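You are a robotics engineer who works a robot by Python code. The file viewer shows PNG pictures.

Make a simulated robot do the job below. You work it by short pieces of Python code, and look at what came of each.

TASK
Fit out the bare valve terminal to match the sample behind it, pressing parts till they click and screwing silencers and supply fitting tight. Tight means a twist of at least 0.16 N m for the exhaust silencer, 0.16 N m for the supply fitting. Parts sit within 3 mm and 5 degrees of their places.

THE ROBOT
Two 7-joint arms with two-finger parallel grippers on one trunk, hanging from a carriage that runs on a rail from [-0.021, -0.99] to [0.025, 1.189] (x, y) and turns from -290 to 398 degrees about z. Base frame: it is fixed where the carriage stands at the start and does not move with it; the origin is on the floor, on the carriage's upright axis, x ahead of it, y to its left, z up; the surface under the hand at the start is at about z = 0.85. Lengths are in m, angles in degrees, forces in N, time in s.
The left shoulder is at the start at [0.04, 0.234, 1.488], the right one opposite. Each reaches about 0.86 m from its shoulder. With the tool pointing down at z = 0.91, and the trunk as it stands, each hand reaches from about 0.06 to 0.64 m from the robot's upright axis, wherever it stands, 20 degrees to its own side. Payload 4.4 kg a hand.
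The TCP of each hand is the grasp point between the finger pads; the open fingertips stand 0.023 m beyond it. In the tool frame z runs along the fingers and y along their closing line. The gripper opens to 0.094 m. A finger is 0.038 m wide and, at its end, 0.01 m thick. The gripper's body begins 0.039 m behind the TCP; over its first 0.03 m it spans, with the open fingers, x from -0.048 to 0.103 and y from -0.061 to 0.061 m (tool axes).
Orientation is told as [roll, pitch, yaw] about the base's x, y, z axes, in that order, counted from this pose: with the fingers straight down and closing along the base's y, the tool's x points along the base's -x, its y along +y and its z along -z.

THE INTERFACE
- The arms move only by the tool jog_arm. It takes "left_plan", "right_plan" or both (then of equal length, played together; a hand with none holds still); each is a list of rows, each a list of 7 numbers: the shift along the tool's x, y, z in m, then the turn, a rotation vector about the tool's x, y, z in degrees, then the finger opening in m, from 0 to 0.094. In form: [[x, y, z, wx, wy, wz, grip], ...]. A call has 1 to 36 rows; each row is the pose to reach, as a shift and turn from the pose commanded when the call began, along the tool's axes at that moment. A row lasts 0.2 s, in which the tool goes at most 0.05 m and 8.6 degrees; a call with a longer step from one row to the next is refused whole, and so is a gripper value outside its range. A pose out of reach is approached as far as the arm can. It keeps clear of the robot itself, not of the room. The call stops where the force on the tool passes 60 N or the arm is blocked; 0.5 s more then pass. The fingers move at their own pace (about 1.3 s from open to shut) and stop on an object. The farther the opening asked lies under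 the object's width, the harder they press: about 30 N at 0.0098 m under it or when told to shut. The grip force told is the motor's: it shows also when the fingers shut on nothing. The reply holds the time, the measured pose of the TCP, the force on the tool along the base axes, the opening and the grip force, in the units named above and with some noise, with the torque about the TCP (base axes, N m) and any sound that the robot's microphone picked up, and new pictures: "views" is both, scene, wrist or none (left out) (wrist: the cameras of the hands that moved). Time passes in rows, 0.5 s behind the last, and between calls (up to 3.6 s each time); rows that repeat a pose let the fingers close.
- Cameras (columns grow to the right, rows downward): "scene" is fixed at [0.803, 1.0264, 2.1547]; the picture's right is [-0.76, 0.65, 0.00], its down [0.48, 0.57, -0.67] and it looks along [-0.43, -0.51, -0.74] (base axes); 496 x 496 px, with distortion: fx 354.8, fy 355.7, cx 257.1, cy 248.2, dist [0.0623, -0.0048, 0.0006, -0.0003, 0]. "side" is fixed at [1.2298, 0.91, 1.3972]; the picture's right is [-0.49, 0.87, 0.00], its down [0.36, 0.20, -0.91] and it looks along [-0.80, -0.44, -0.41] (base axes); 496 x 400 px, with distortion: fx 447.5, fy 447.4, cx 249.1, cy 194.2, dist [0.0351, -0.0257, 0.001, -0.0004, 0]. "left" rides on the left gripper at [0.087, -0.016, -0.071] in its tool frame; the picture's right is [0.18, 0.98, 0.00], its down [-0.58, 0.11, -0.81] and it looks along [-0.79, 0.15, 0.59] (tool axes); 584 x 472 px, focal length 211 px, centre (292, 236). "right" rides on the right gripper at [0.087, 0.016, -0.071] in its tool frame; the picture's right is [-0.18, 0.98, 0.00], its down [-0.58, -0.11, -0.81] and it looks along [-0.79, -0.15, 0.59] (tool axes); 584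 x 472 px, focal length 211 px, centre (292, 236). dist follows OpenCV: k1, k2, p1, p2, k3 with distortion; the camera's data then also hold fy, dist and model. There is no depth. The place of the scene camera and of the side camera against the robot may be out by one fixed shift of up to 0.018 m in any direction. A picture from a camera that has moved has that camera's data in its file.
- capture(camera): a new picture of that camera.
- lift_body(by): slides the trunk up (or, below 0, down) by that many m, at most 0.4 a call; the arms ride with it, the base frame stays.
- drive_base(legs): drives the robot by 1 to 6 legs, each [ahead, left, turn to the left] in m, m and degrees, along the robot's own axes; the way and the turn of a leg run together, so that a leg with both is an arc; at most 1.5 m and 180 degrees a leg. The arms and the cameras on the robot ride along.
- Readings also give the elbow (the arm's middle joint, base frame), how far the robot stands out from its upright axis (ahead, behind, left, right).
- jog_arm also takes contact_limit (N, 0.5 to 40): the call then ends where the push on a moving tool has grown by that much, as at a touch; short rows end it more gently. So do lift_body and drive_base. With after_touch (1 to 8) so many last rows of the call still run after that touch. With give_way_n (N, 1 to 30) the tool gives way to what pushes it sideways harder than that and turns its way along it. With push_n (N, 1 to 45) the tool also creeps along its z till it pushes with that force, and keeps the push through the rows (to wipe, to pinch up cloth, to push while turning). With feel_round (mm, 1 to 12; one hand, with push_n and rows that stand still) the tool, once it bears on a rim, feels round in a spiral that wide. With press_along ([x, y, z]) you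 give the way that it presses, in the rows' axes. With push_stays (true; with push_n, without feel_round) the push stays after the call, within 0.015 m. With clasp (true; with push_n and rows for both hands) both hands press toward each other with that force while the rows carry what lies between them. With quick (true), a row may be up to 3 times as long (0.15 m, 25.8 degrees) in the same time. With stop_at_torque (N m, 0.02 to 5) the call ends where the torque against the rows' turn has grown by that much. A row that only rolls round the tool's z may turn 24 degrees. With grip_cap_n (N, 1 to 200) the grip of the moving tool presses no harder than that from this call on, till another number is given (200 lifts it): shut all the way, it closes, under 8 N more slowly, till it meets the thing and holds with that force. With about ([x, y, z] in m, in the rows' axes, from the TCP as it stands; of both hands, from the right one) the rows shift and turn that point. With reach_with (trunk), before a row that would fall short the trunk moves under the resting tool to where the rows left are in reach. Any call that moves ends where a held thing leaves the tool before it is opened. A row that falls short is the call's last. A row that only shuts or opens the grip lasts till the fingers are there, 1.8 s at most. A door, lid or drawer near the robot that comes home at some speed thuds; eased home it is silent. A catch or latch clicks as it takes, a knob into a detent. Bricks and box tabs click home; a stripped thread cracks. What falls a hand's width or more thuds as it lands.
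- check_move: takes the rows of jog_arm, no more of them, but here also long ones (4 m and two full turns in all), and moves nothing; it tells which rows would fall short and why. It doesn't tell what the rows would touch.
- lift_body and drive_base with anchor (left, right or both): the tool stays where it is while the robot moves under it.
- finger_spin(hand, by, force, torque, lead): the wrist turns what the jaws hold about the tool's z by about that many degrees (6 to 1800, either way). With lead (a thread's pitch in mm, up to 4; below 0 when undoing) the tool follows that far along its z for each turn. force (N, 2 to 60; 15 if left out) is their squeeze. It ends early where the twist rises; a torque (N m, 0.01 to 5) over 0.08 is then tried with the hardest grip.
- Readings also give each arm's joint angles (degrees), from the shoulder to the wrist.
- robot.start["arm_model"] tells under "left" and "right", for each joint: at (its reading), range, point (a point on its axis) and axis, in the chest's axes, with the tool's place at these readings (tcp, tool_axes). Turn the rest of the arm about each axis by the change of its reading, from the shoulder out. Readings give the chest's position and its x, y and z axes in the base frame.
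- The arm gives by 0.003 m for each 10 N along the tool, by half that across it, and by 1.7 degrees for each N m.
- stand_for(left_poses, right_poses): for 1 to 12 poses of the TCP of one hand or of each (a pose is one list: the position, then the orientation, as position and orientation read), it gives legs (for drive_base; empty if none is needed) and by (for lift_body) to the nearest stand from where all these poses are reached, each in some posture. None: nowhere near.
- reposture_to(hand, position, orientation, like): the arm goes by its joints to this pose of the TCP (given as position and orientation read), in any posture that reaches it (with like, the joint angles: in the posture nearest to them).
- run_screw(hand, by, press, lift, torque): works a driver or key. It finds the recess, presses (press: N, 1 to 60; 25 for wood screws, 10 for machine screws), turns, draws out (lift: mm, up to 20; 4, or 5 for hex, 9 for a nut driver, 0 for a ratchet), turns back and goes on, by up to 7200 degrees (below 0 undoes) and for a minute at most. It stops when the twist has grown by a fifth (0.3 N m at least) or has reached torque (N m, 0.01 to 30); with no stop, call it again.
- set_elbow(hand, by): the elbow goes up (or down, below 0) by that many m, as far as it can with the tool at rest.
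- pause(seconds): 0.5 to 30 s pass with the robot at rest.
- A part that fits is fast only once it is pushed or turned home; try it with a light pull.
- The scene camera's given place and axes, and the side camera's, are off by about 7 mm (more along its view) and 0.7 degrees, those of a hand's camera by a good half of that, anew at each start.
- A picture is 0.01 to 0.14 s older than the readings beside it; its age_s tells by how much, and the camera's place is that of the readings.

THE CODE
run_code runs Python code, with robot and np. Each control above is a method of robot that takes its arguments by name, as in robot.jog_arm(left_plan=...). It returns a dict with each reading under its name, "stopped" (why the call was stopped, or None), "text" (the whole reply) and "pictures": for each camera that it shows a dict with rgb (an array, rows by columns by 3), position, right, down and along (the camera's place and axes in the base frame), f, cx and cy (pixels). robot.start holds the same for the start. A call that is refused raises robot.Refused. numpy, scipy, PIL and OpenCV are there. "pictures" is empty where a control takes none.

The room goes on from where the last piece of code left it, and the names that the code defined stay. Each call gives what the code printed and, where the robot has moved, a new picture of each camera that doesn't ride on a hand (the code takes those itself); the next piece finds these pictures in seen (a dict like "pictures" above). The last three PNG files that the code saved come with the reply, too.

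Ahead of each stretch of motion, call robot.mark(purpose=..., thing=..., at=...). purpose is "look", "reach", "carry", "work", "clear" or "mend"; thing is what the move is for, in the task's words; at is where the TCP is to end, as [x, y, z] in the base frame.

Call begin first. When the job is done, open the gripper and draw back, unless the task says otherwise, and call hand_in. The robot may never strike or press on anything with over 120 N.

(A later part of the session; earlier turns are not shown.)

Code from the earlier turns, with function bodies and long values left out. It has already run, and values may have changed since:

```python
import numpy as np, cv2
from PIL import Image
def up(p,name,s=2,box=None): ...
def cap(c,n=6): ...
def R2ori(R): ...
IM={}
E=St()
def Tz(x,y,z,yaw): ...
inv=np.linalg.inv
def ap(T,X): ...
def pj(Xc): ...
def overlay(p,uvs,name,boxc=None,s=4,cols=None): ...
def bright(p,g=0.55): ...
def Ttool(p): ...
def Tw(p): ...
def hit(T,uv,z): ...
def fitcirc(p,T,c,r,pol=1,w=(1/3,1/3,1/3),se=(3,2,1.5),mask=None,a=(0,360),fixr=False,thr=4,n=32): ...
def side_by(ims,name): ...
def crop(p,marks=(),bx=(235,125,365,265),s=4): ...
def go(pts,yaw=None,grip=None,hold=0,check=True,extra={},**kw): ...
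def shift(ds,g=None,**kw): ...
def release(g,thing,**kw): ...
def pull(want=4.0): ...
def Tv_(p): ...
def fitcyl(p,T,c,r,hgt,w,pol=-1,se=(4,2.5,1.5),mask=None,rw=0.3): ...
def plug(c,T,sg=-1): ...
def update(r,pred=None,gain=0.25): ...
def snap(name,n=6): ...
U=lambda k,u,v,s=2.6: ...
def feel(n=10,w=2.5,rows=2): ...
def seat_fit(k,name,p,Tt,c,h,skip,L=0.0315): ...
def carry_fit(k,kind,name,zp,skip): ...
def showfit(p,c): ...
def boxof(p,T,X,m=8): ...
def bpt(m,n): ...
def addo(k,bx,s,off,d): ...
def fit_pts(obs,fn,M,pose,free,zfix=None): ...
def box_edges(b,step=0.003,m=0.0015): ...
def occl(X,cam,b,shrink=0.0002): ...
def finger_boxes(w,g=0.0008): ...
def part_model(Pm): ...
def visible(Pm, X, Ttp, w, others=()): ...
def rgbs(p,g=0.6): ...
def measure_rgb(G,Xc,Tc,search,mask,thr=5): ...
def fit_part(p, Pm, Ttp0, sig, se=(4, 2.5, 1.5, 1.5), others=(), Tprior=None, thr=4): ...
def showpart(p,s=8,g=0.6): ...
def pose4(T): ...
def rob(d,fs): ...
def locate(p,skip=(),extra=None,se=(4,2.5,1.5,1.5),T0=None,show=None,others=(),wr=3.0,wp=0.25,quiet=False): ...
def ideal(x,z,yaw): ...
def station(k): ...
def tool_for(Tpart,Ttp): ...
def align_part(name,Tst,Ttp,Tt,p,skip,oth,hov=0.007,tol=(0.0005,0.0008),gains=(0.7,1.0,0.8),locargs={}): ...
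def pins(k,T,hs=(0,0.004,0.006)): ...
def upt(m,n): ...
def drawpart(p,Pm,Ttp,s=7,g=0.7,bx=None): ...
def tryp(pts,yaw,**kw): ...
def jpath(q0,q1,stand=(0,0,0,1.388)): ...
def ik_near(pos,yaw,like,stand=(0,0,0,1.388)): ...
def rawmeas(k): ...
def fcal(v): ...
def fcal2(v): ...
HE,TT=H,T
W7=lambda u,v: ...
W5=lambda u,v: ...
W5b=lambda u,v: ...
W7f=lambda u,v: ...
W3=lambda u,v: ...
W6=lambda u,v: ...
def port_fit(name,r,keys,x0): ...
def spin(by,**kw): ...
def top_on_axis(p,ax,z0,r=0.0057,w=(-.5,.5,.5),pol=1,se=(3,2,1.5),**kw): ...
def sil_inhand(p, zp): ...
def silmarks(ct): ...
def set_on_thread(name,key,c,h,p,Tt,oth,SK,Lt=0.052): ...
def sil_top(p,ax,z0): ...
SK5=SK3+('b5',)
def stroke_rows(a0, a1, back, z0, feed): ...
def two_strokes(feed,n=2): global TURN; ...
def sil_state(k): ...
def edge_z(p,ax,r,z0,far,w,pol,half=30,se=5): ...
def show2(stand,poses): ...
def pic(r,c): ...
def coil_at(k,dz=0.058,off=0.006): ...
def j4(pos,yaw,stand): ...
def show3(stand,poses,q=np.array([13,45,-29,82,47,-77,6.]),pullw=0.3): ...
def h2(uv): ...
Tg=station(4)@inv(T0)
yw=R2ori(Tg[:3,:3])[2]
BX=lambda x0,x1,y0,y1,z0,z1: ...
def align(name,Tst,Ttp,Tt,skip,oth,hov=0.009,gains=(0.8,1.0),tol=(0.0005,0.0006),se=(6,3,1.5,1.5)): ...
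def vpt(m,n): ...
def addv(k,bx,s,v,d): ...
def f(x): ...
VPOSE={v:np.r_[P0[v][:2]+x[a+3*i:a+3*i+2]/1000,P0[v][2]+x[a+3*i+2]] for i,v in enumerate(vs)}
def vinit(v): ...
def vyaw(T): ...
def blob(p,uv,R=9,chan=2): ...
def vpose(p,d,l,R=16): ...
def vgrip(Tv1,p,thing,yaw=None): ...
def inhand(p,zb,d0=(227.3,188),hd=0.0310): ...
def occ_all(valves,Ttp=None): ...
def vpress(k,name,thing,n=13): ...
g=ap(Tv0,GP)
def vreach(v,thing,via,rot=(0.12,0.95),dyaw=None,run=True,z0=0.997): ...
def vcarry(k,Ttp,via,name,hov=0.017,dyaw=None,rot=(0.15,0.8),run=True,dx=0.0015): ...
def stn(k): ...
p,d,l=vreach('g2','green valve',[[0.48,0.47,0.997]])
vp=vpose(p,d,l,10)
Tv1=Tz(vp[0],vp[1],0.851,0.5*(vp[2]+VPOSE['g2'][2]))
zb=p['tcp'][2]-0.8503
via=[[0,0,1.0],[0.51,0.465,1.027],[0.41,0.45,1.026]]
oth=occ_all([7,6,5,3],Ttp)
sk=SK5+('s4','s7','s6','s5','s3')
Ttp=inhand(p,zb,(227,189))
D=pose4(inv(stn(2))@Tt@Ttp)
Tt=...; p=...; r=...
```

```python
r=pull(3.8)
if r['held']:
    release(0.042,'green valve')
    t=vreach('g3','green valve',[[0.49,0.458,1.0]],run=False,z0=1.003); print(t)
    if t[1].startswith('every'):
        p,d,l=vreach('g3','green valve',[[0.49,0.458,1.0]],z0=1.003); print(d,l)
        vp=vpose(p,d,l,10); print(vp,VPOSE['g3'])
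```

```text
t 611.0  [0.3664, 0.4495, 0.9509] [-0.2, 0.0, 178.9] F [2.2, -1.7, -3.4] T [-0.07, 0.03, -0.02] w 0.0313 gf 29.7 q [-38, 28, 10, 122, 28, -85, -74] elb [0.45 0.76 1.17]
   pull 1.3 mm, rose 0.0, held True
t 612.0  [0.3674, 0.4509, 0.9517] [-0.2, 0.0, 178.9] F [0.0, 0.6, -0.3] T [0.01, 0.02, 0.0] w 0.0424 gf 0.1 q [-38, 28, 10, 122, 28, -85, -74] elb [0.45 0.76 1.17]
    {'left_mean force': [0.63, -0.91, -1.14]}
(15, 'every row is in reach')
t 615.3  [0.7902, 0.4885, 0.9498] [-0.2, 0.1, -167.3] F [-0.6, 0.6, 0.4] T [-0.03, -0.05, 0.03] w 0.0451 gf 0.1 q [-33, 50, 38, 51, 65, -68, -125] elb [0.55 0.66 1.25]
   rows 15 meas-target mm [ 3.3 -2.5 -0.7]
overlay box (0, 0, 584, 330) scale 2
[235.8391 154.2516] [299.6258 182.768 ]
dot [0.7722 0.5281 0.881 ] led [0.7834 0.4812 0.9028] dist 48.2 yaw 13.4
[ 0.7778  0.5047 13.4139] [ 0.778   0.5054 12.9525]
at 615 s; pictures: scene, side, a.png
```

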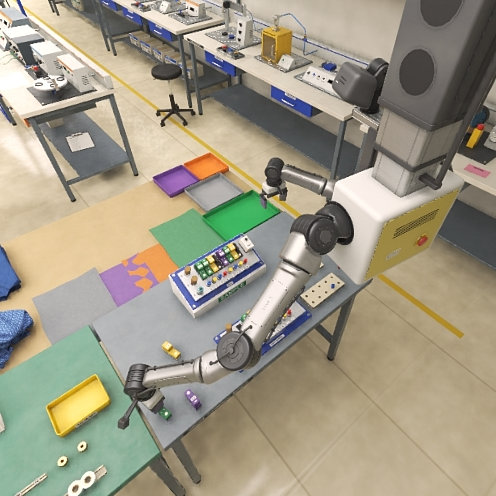

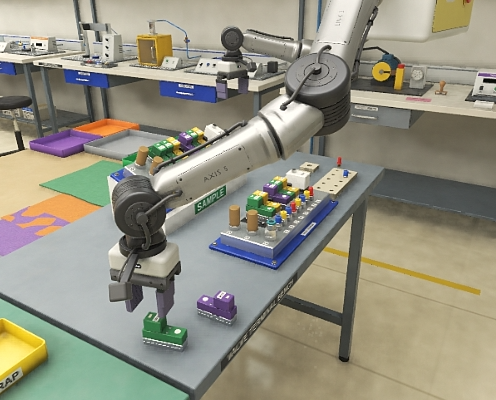

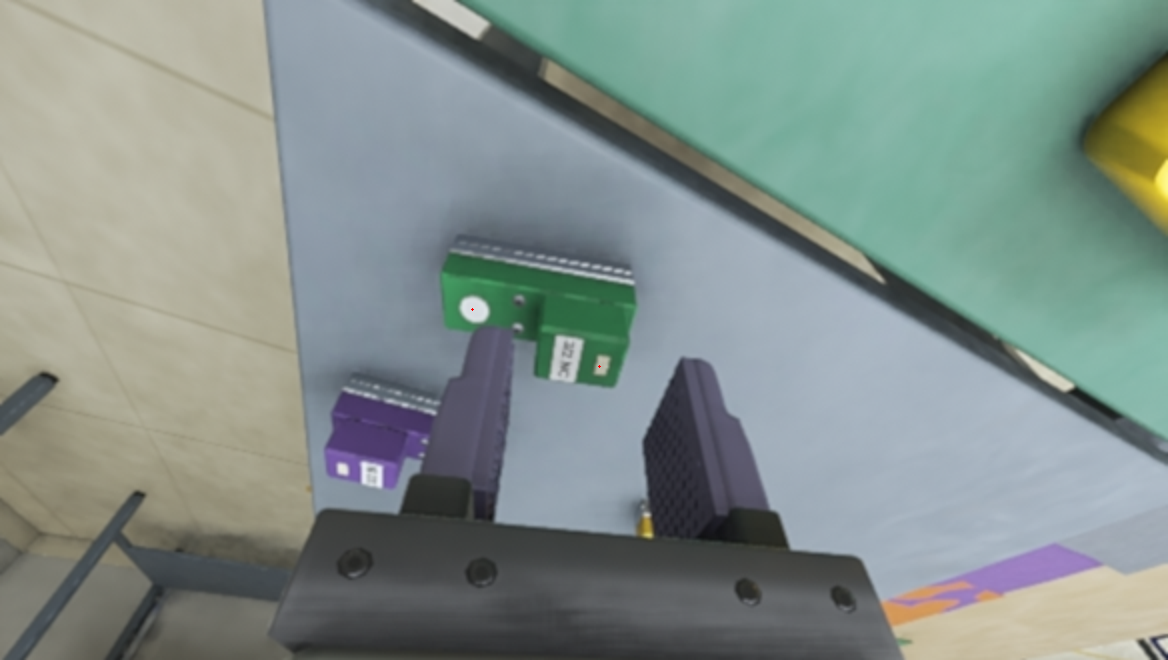

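```python
Tv1=Tz(vp[0],vp[1],0.851,13.3)
r=vgrip(Tv1,p,'green valve')
p=snap('g3c'); crop(p,bx=(190,80,400,280),s=3).save('c.png')
zb=p['tcp'][2]-0.8503; print(zb); Ttp=inhand(p,zb,(227,189.5))
assert 0.030<r['left_grip_width']<0.033 and -0.008<Ttp[0,3]<-0.0042 and abs(Ttp[1,3]+0.0163)<0.001
Tg=stn(1)@inv(Ttp); g=Tg[:3,3]+[0.001,0,0.017]; yw=R2ori(Tg[:3,:3])[2]
robot.mark(purpose='carry',thing='green valve',at=[float(v) for v in Tg[:3,3]])
r=go([[E.p[0],E.p[1],1.0],[0.52,0.455,1.03],[g[0]+0.004,g[1],1.03],g],yw,rad=0.025,rot=(0.15,0.8))
p=snap('g3s'); up(p,'a.png',2); oth=occ_all([7,6,5,3,2],Ttp); sk=SK5+('s4','s7','s6','s5','s3','s2')
Ttp=inhand(p,zb,(227,189)); print('by readings',pose4(inv(stn(1))@Ttool(p)@Ttp))
```

```text
to go [ -2.4   0.3 -41.6]
t 617.3  [0.7857, 0.4884, 0.9095] [-0.2, 0.0, -166.9] F [-0.5, 0.4, 0.1] T [-0.03, 0.03, 0.01] w 0.0312 gf 30.1 q [-25, 49, 33, 41, 63, -64, -130] elb [0.54 0.64 1.23]
overlay box (190, 80, 400, 280) scale 3
0.059109297658500926
dot px [227.34 184.78] dot in tool [ -2.82 -40.14  28.11]
Traceback (most recent call last):
  File "code156", line 5, in <module>
    assert 0.030<r['left_grip_width']<0.033 and -0.008<Ttp[0,3]<-0.0042 and abs(Ttp[1,3]+0.0163)<0.001
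           ^^^^^^^^^^^^^^^^^^^^^^^^^^^^^^^^^^^^^^^^^^^^^^^^^^^^^^^^^^^^^^^^^^^^^^^^^^^^^^^^^^^^^^^^^^^
AssertionError
at 617 s; pictures: scene, side, c.png
```

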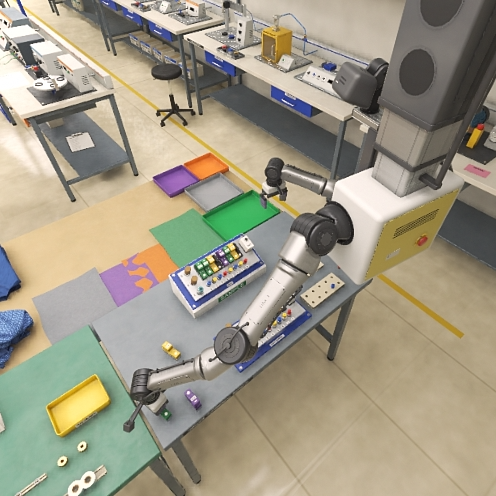

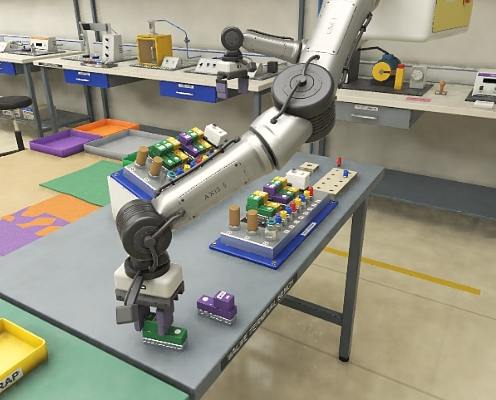

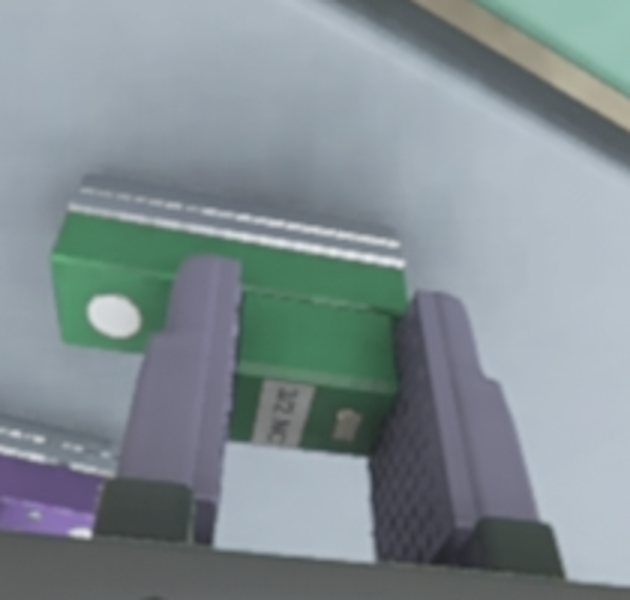

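```python
ph=IM['g3h']; w=ph['w']
pts_=[]
for s_ in (-1,1):
    for x in (-0.019,0.019):
        pts_+=[[x,s_*w/2,z] for z in np.arange(-0.02,0.0231,0.002)]
    pts_+=[[x,s_*w/2,0.023] for x in np.arange(-0.019,0.0191,0.002)]
overlay(bright(ph,0.6),[pj(ap(inv(HE),np.array(pts_)))],'a.png',(290,165,400,280),9)
pc=IM['g2i']; w=pc['w']
pts_=[[x,w/2,z] for x in (-0.019,0.019) for z in np.arange(-0.02,0.0231,0.002)]
overlay(bright(pc,0.6),[pj(ap(inv(HE),np.array(pts_)))],'b.png',(260,165,370,280),9)
```

```text
overlay box (290, 165, 400, 280) scale 9
overlay box (260, 165, 370, 280) scale 9
at 617 s; pictures: a.png, b.png
```

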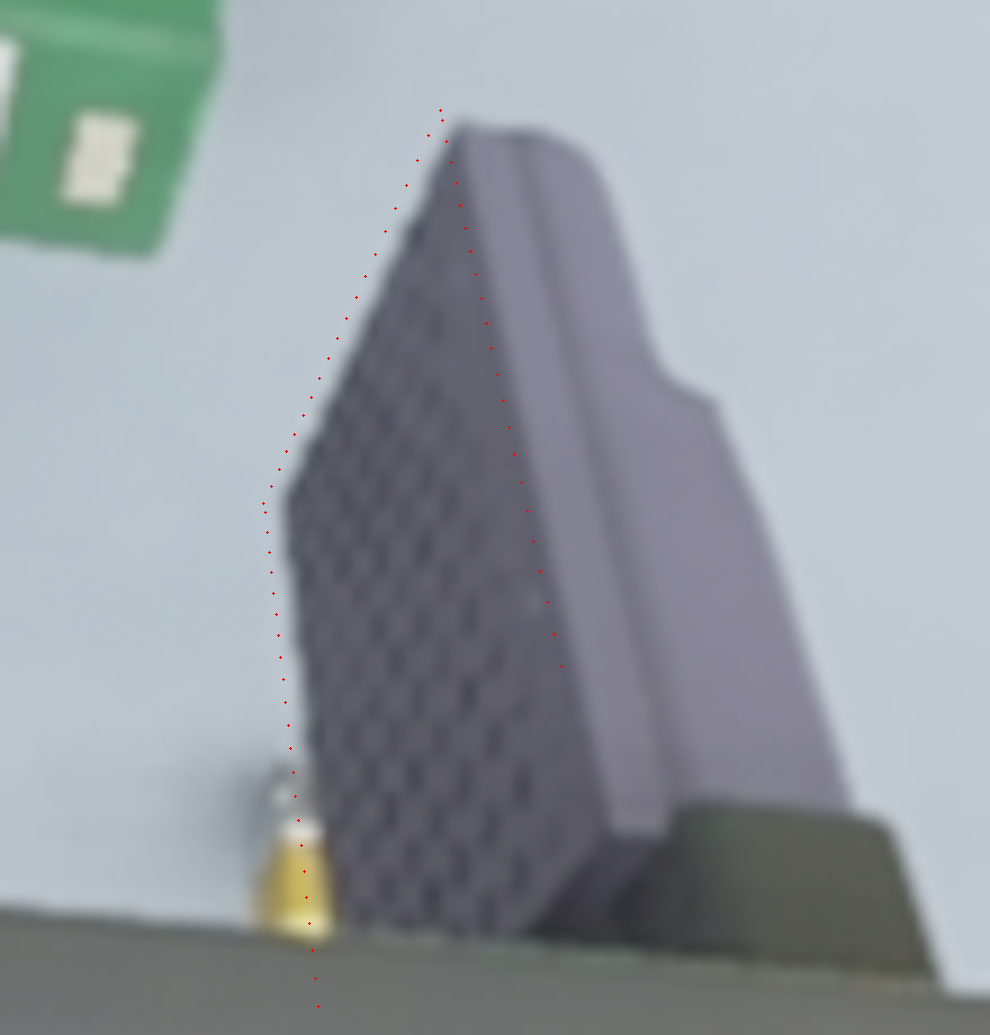

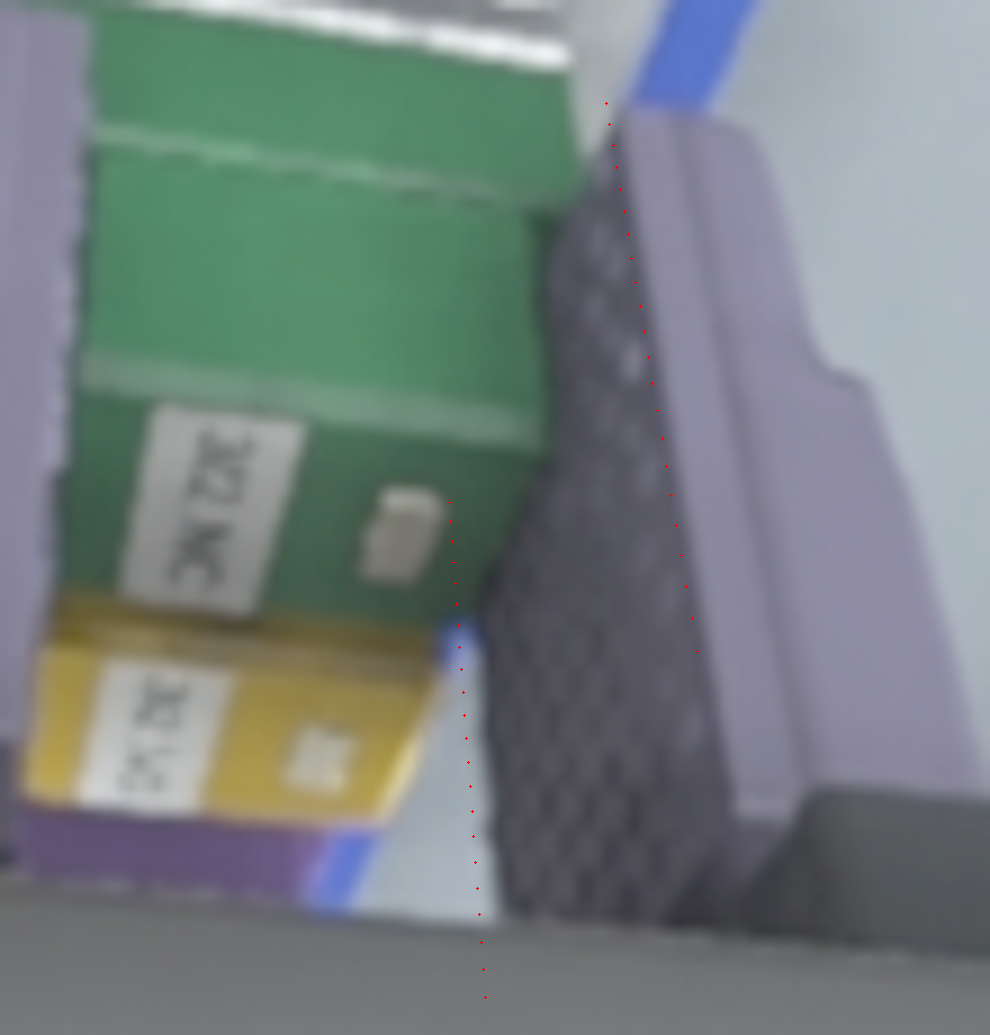

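```python
Tg=stn(1)@inv(Ttp); g=Tg[:3,3]+[0.0022,0,0.018]; yw=R2ori(Tg[:3,:3])[2]
robot.mark(purpose='carry',thing='green valve',at=[float(v) for v in Tg[:3,3]])
r=go([[E.p[0],E.p[1],1.0],[0.52,0.455,1.03],[g[0]+0.003,g[1],1.03],g],yw,rad=0.025,rot=(0.15,0.8))
p=snap('g3s'); up(p,'a.png',2); oth=occ_all([7,6,5,3,2],Ttp); sk=SK5+('s4','s7','s6','s5','s3','s2')
Ttp=inhand(p,zb,(227,185)); print('by readings',pose4(inv(stn(1))@Ttool(p)@Ttp))
```

```text
t 621.0  [0.3929, 0.4494, 0.9678] [-0.1, 0.1, 178.9] F [-0.7, -0.3, -1.1] T [0.03, 0.04, 0.02] w 0.0312 gf 30.0 q [-41, 32, 14, 123, 33, -84, -74] elb [0.47 0.76 1.19]
   rows 16 meas-target mm [ 0.3 -0.3  0.4]
dot px [227.37 184.65] dot in tool [ -2.71 -40.12  28.11]
by readings [ 2.03  0.34 18.09  0.1  -0.08  0.04]
at 621 s; pictures: scene, side, a.png
```

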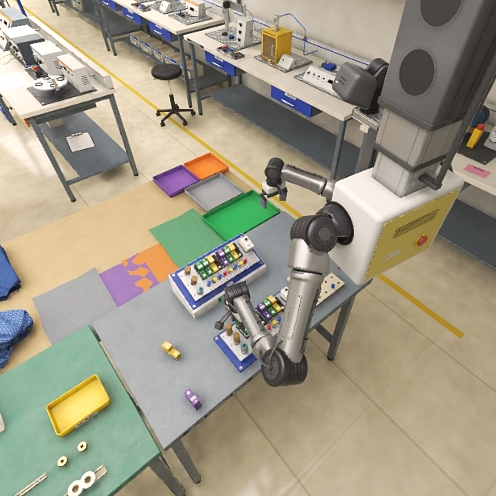

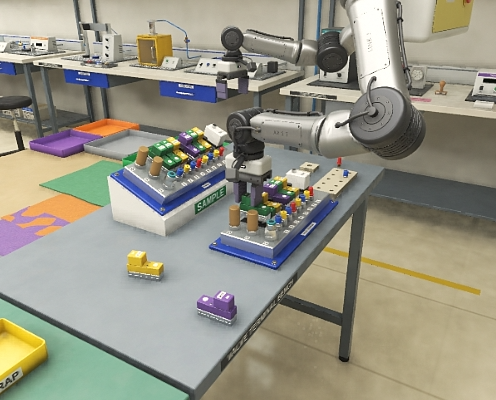

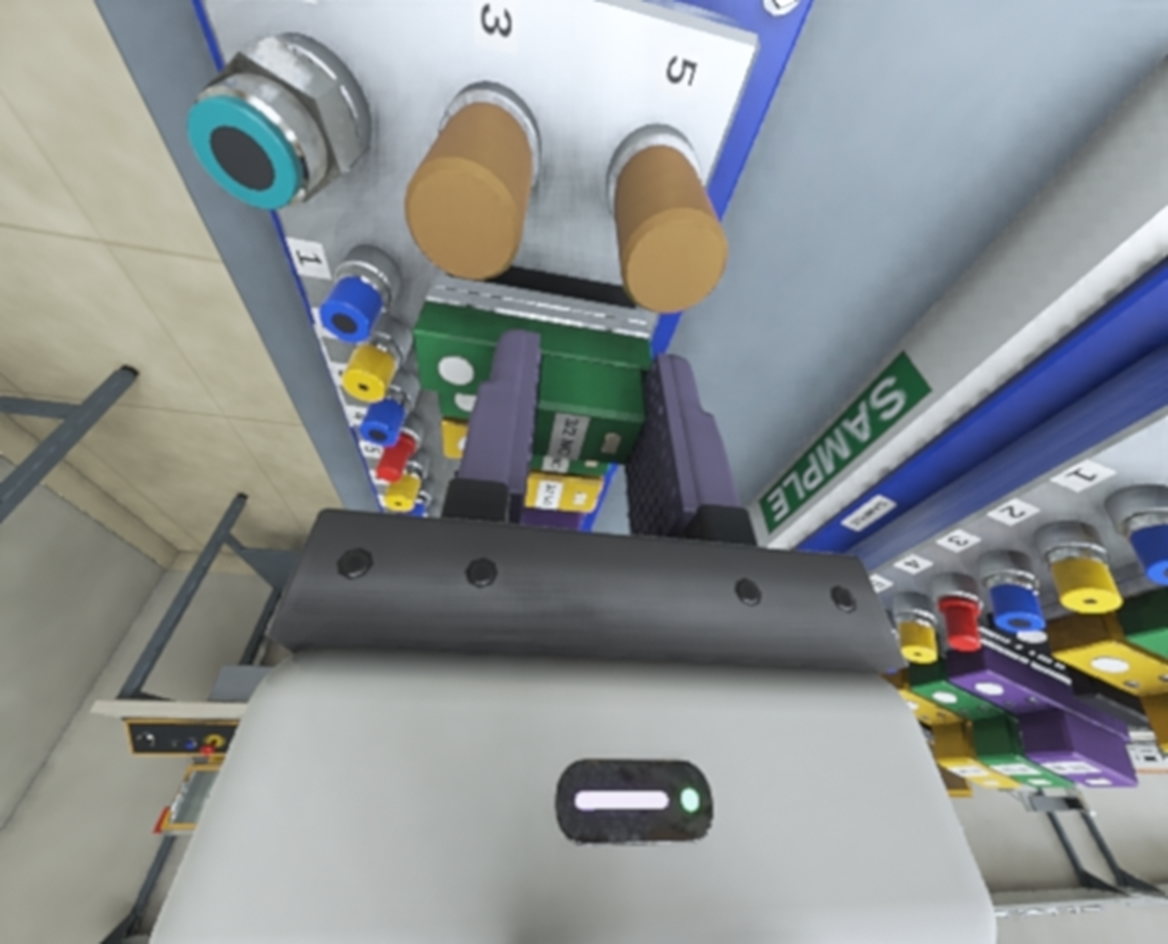

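```python
LM={'f1':(np.array([0,62,33.5]),3.9,1),'f2':(np.array([-27,62,33.5]),2.0,1),'f3':(np.array([-54,62,33.5]),3.9,1)}
def lm_px(p,T,n):
    c,r_,pol=LM[n]; Ti=inv(TT)@T
    c1,r1,k,m=fitcirc(p,Ti,c/1000,r_/1000,pol=pol,w=(0,0.3,0.7) if n!='f2' else (0.5,0.5,0),se=(3,2,1.5),n=24)
    return pj(ap(inv(Ti),c1))[0],c1*1000,r1*1000,k,m
CAL={}
for n in LM:
    cs=[]
    for k in ['g2s','g2_a0','g2i','y2s','y2i']:
        u,c1,r1,kk,m=lm_px(IM[k],Tv_(IM[k]),n); print(n,k,c1.round(2),round(r1,2),kk,round(m,2)); 
        if k.startswith('g2'): cs.append(c1)
    CAL[n]=np.mean(cs,0)
for n in LM:
    u,c1,r1,kk,m=lm_px(p,Tw(p),n); print('now',n,c1.round(2),round(r1,2),kk,round(m,2),'tool error',(CAL[n]-c1).round(2))
Tt=locate(p,sk,others=oth,se=(3,1.5,1.5),show='b.png'); print(pose4(inv(stn(1))@Tt@Ttp))
```

```text
f1 g2s [ 0.48 61.63 33.5 ] 3.7 24 0.05
f1 g2_a0 [ 0.61 61.6  33.5 ] 3.7 24 0.06
f1 g2i [ 0.75 61.31 33.5 ] 3.7 24 0.07
f1 y2s [ 0.22 61.59 33.5 ] 3.78 24 0.05
f1 y2i [ 0.35 61.29 33.5 ] 3.77 24 0.05
f2 g2s [-26.32  61.62  33.5 ] 1.49 24 0.09
f2 g2_a0 [-26.09  61.58  33.5 ] 1.5 24 0.04
f2 g2i [-25.88  61.38  33.5 ] 1.51 24 0.06
f2 y2s [-26.54  61.59  33.5 ] 1.61 24 0.05
f2 y2i [-26.31  61.33  33.5 ] 1.65 24 0.07
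f3 g2s [-52.93  61.59  33.5 ] 3.46 24 0.04
f3 g2_a0 [-52.83  61.65  33.5 ] 3.48 24 0.05
f3 g2i [-52.47  61.34  33.5 ] 3.47 22 0.06
f3 y2s [-53.24  61.58  33.5 ] 3.58 24 0.04
f3 y2i [-52.88  61.3   33.5 ] 3.59 24 0.03
now f1 [ 0.61 61.71 33.5 ] 3.59 24 0.04 tool error [ 0.  -0.2  0. ]
now f2 [-26.29  61.69  33.5 ] 1.44 24 0.06 tool error [ 0.2  -0.17  0.  ]
now f3 [-53.04  61.63  33.5 ] 3.4 22 0.07 tool error [ 0.3  -0.11  0.  ]
locate n 4 med 0.007 bias -0.3 tcp vis [392.17 449.9  967.57] [ -0.1    0.08 178.88] vis-read [-0.1  0.   0.1] [-0. -0.  0.]
overlay box (253, 119, 309, 154) scale 4
[ 1.89  0.34 18.17  0.1  -0.08  0.05]
at 621 s; pictures: b.png
```

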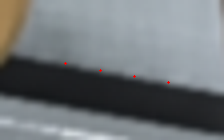

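```python
r=shift([[-0.0004,-0.0001,-0.0045],[-0.0016,-0.0002,-0.0085]])
p=snap('g3_a0')
def lm_tool(p):
    e=np.mean([CAL[n]-lm_px(p,Tw(p),n)[1] for n in LM],0)/1000; T=Ttool(p).copy(); T[:3,3]+=TT[:3,:3]@e; print('landmark corr',(e*1000).round(2)); return T
Tt=lm_tool(p); D=pose4(inv(stn(1))@Tt@inhand(p,zb,(227,185))); print(D)
crop(p,bx=(190,80,360,250),s=6).save('a.png')
```

```text
t 621.7  [0.3918, 0.4488, 0.9587] [-0.1, 0.1, 178.9] F [0.2, 0.8, -1.1] T [-0.01, -0.03, 0.03] w 0.0312 gf 30.0 q [-41, 31, 13, 121, 32, -83, -74] elb [0.47 0.76 1.19]
landmark corr [-0.48  0.5   0.  ]
dot px [227.39 184.64] dot in tool [ -2.7  -40.1   28.11]
[ 0.58  0.56  9.36  0.07 -0.1   0.03]
overlay box (190, 80, 360, 250) scale 6
at 622 s; pictures: scene, side, a.png
```

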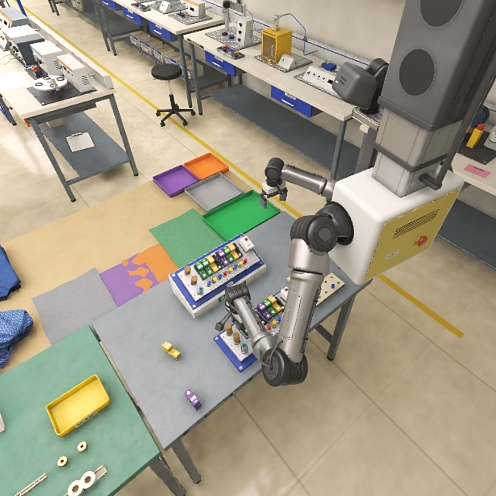

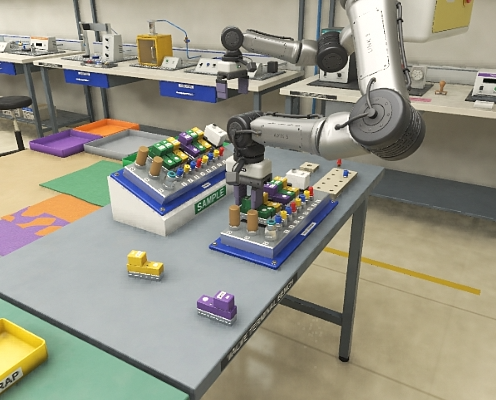

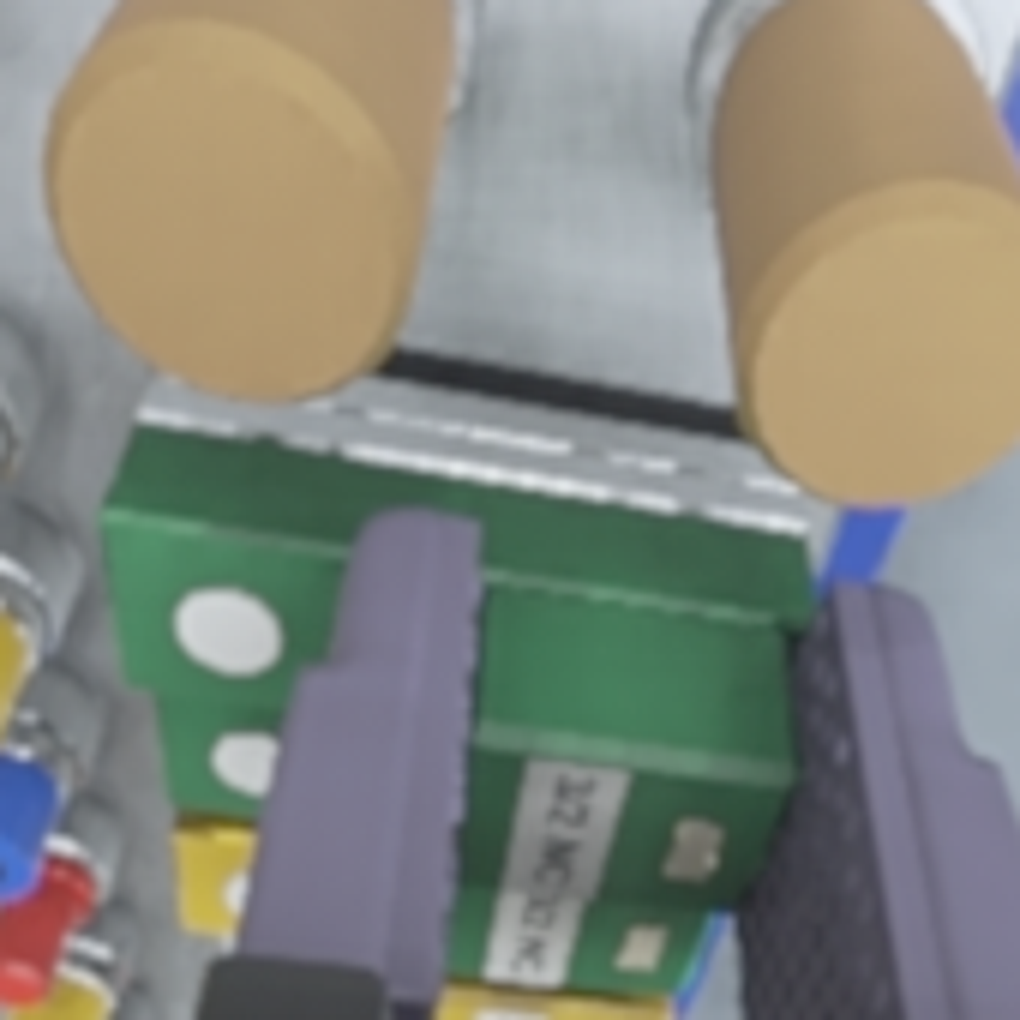

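```python
robot.mark(purpose='work',thing='green valve',at=[float(E.p[0]),float(E.p[1]),float(E.p[2]-0.009)])
r=feel(13,2.0)
p=snap('g3i'); Tt=lm_tool(p); D=pose4(inv(stn(1))@Tt@inhand(p,zb,(227,185))); print(D)
crop(p,bx=(190,80,360,250),s=6).save('a.png')
```

```text
t 625.4 STOP stopped in row 2 (left hand): it sank and bears again, or is held from two sides; the commanded pose is now the measured one [0.3911, 0.4488, 0.9501] [-0.2, -0.3, 179.1] F [2.2, -2.4, -1.5] T [0.03, 0.09, -0.01] w 0.0312 gf 29.9 q [-40, 31, 12, 120, 32, -82, -74] elb [0.47 0.76 1.19]
    {'left_mean force': [0.92, 0.01, 5.83], 'the left tool went since the first touch': [-0.0001, -0.0004, -0.0039], 'heard': 'snap', 'stopped in row 2 (left hand)': 'it sank and bears again, or is held from two sides; the commanded pose is now the measured one'}
landmark corr [-0.15 -0.37  0.  ]
dot px [227.41 184.93] dot in tool [ -2.93 -40.1   28.11]
[ 0.14 -0.15  1.21  0.21  0.22  0.24]
overlay box (190, 80, 360, 250) scale 6
at 625 s; pictures: scene, side, a.png
```

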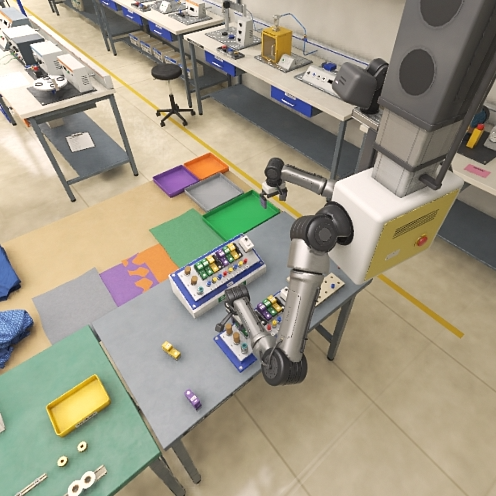

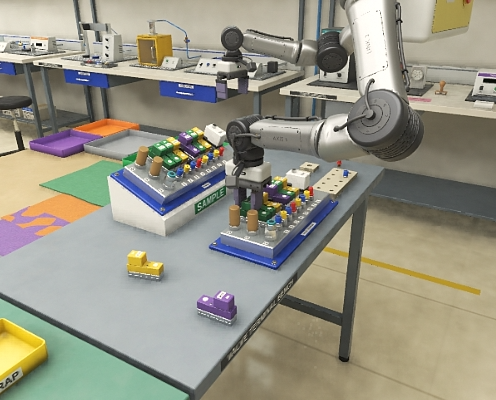

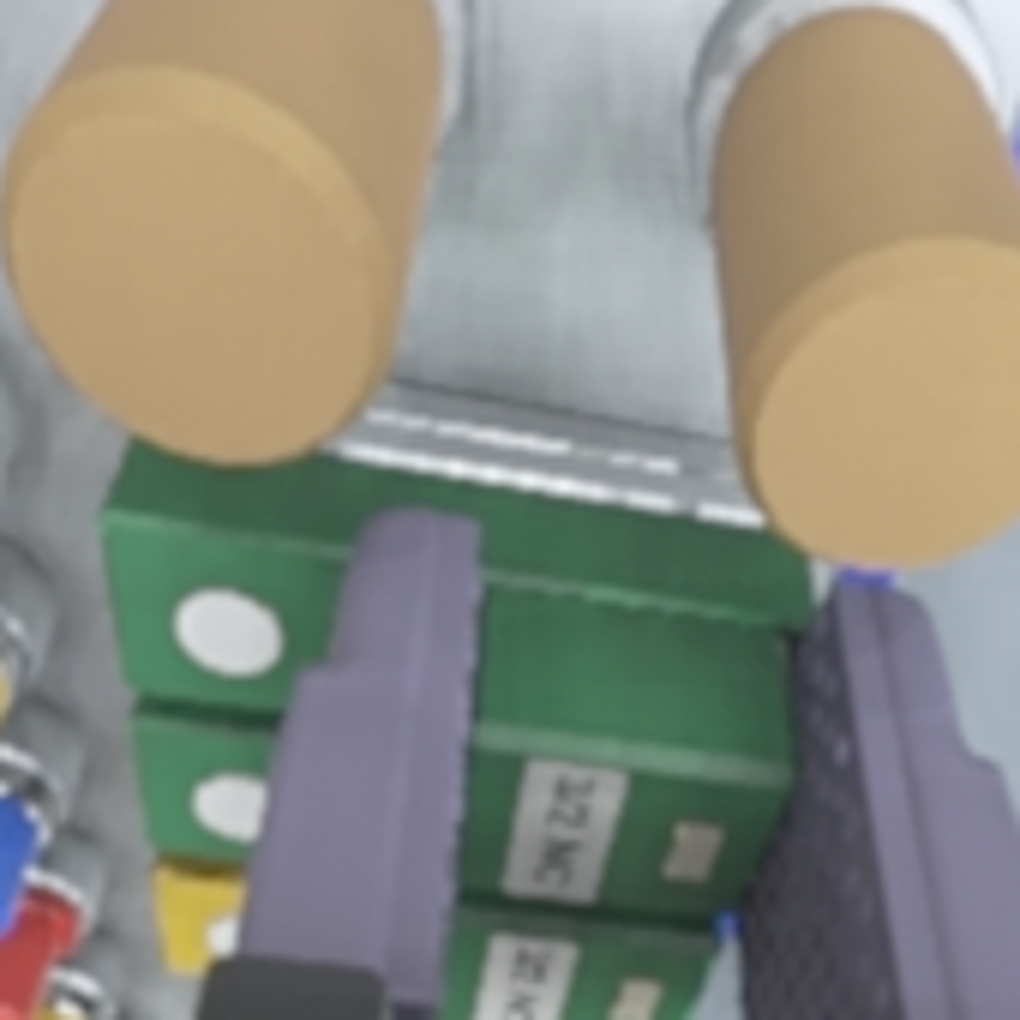

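```python
r=pull(3.8)
if r['held']:
    release(0.042,'green valve')
    robot.mark(purpose='clear',thing='valve terminal',at=[0.42,0.45,1.11])
    r=go([[E.p[0],E.p[1],1.03],[0.42,0.45,1.11]],None,0.09,gr=(0.3,1),rad=0.03)
    p=snap('fin',10); up(p,'a.png',2)
    overlay(bright(p,0.8),[np.zeros((0,2))],'b.png',(190,30,380,275),5)
    overlay(bright(p,0.8),[np.zeros((0,2))],'c.png',(380,60,584,340),4)
```

```text
t 626.1  [0.3911, 0.4488, 0.9501] [-0.2, -0.3, 179.1] F [3.3, -2.7, -3.1] T [-0.02, -0.07, -0.02] w 0.0312 gf 29.6 q [-40, 31, 12, 120, 32, -82, -74] elb [0.47 0.76 1.19]
   pull 1.3 mm, rose 0.0, held True
t 627.3  [0.3911, 0.4488, 0.9501] [-0.2, -0.3, 179.1] F [0.9, 0.2, 0.0] T [0.02, 0.0, 0.0] w 0.042 gf 0.0 q [-40, 31, 12, 120, 32, -82, -74] elb [0.47 0.76 1.19]
    {'left_mean force': [-0.19, -0.47, 0.05]}
t 629.0  [0.4209, 0.4497, 1.1104] [0.0, -0.4, 179.2] F [0.4, 0.2, -0.1] T [-0.01, -0.01, -0.01] w 0.0897 gf 0.1 q [-48, 38, 35, 139, 51, -99, -70] elb [0.52 0.76 1.24]
   rows 7 meas-target mm [ 0.9 -0.3  0.4]
overlay box (190, 30, 380, 275) scale 4
overlay box (380, 60, 584, 340) scale 4
at 629 s; pictures: scene, side, a.png, b.png, c.png
```

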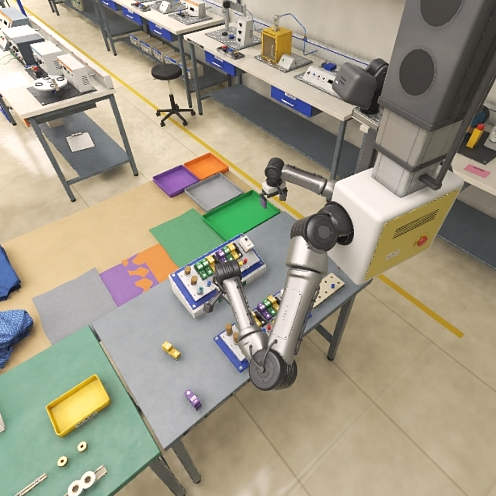

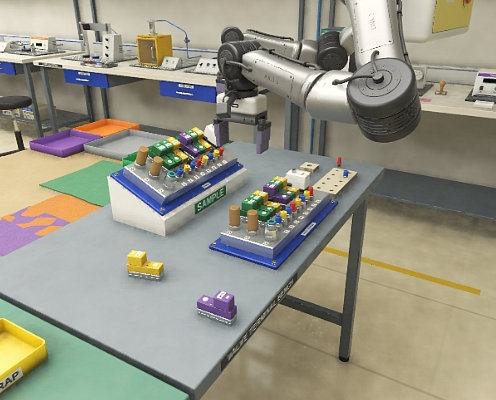

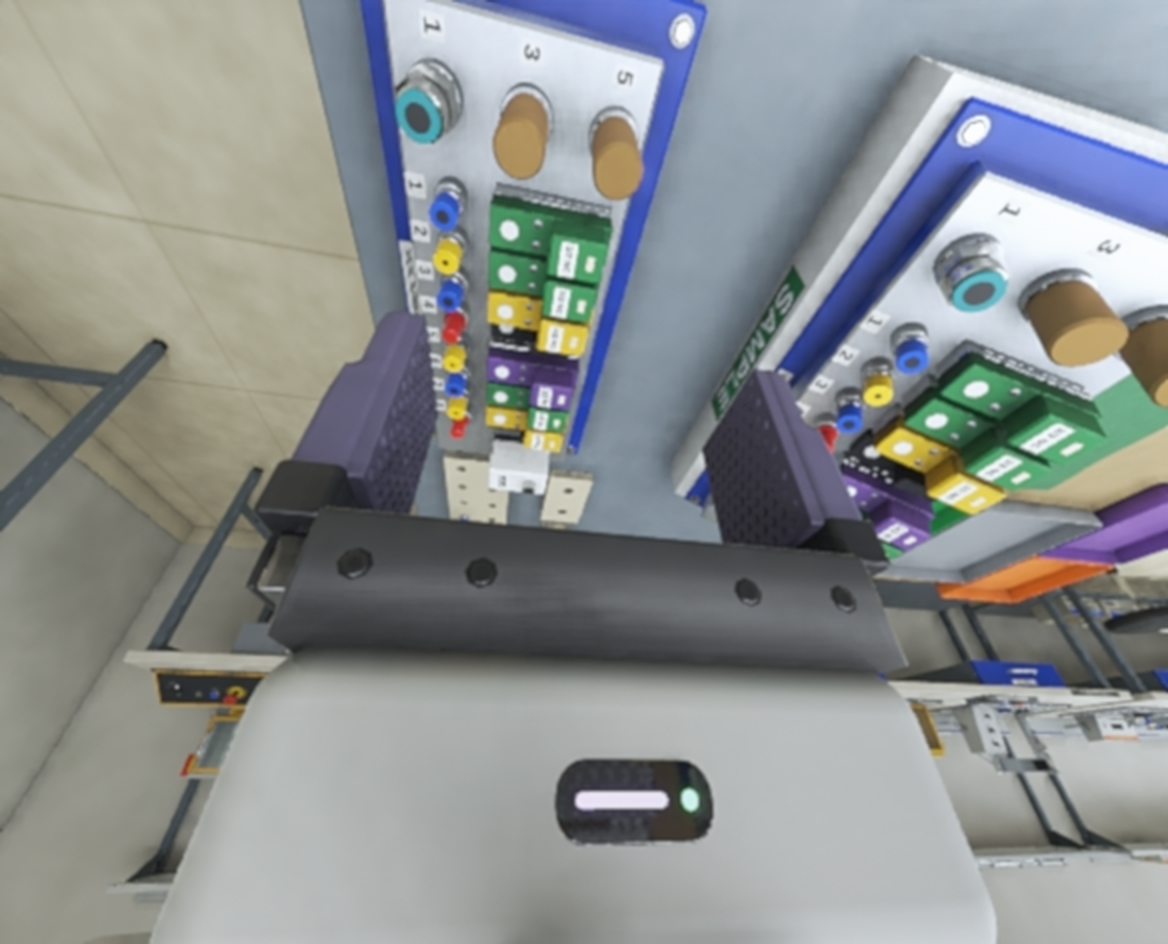

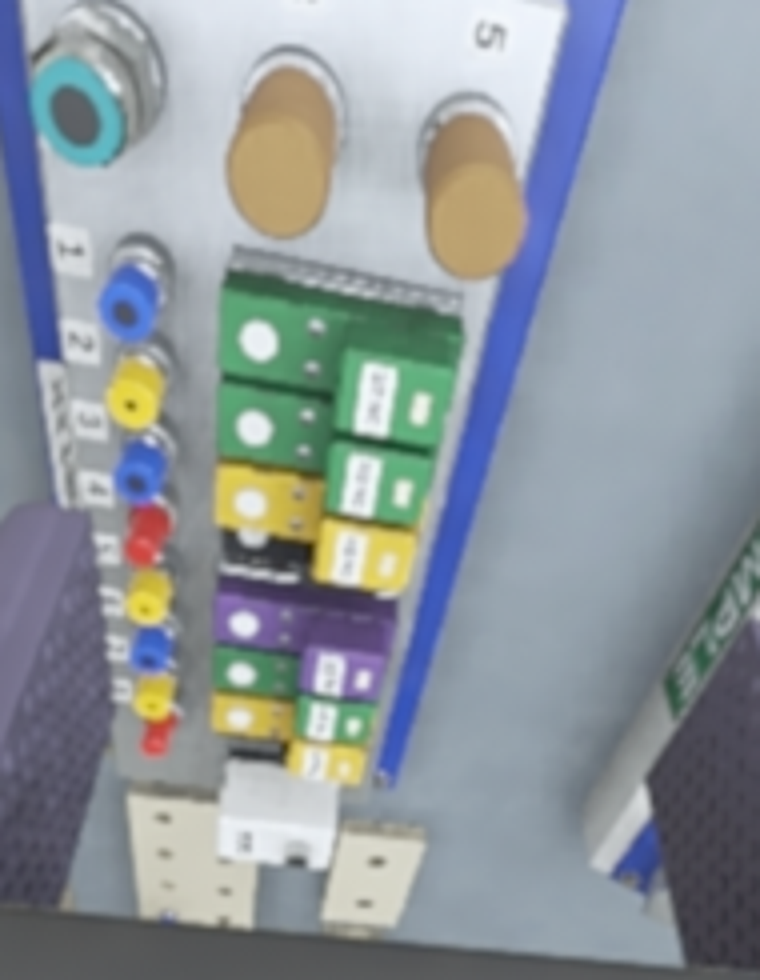

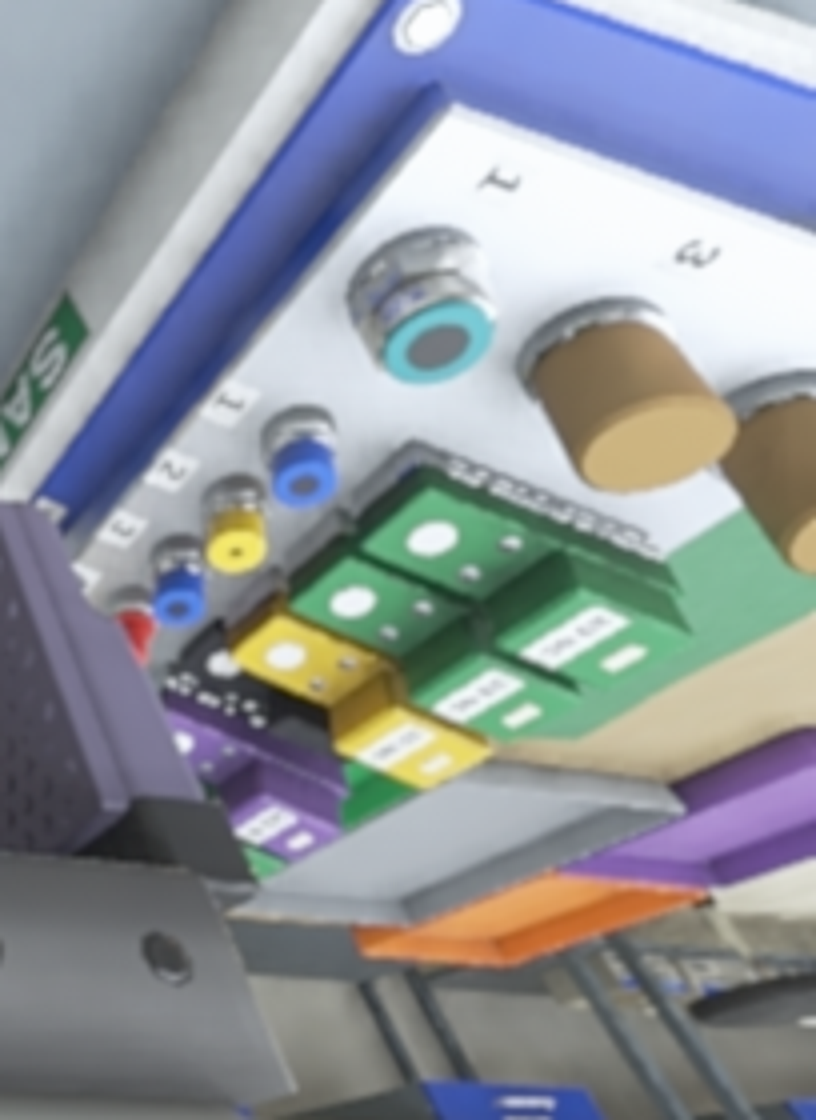

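```python
p=IM['fin']; Ti=inv(TT)@Tw(p)
for k in (1,2,3,5,6,7):
    c0=np.array([-0.027*(k-1),0.0243,0.0317]); u=blob(p,pj(ap(inv(Ti),c0))[0],7); print('valve',k,'dot off mm',((hit(Ti,u,0.0317)-c0)*1000).round(1)[:2])
mk=[[-27*k,62,34] for k in range(8)]+[[46,-28,54],[46,20,54],[46,68,42]]
overlay(bright(p,0.8),[pj(ap(inv(Ti),np.array(mk)/1000))],'a.png',(190,30,340,260),5)
sd=cap('side',8); s0=robot.start['pictures']['side']
bx=(100,110,370,340)
side_by([Image.fromarray(s0['rgb']).crop(bx).resize((675,575),Image.LANCZOS),Image.fromarray(sd['rgb']).crop(bx).resize((675,575),Image.LANCZOS)],'b.png')
up(sd,'c.png',5,(105,115,365,275))
```

```text
valve 1 dot off mm [-0.6 -0.1]
valve 2 dot off mm [-0.5 -0.1]
valve 3 dot off mm [-0.9 -0.2]
valve 5 dot off mm [-0.7 -0.1]
valve 6 dot off mm [-1.  -0.1]
valve 7 dot off mm [-1.  -0.2]
overlay box (190, 30, 340, 260) scale 5
at 629 s; pictures: a.png, b.png, c.png
```

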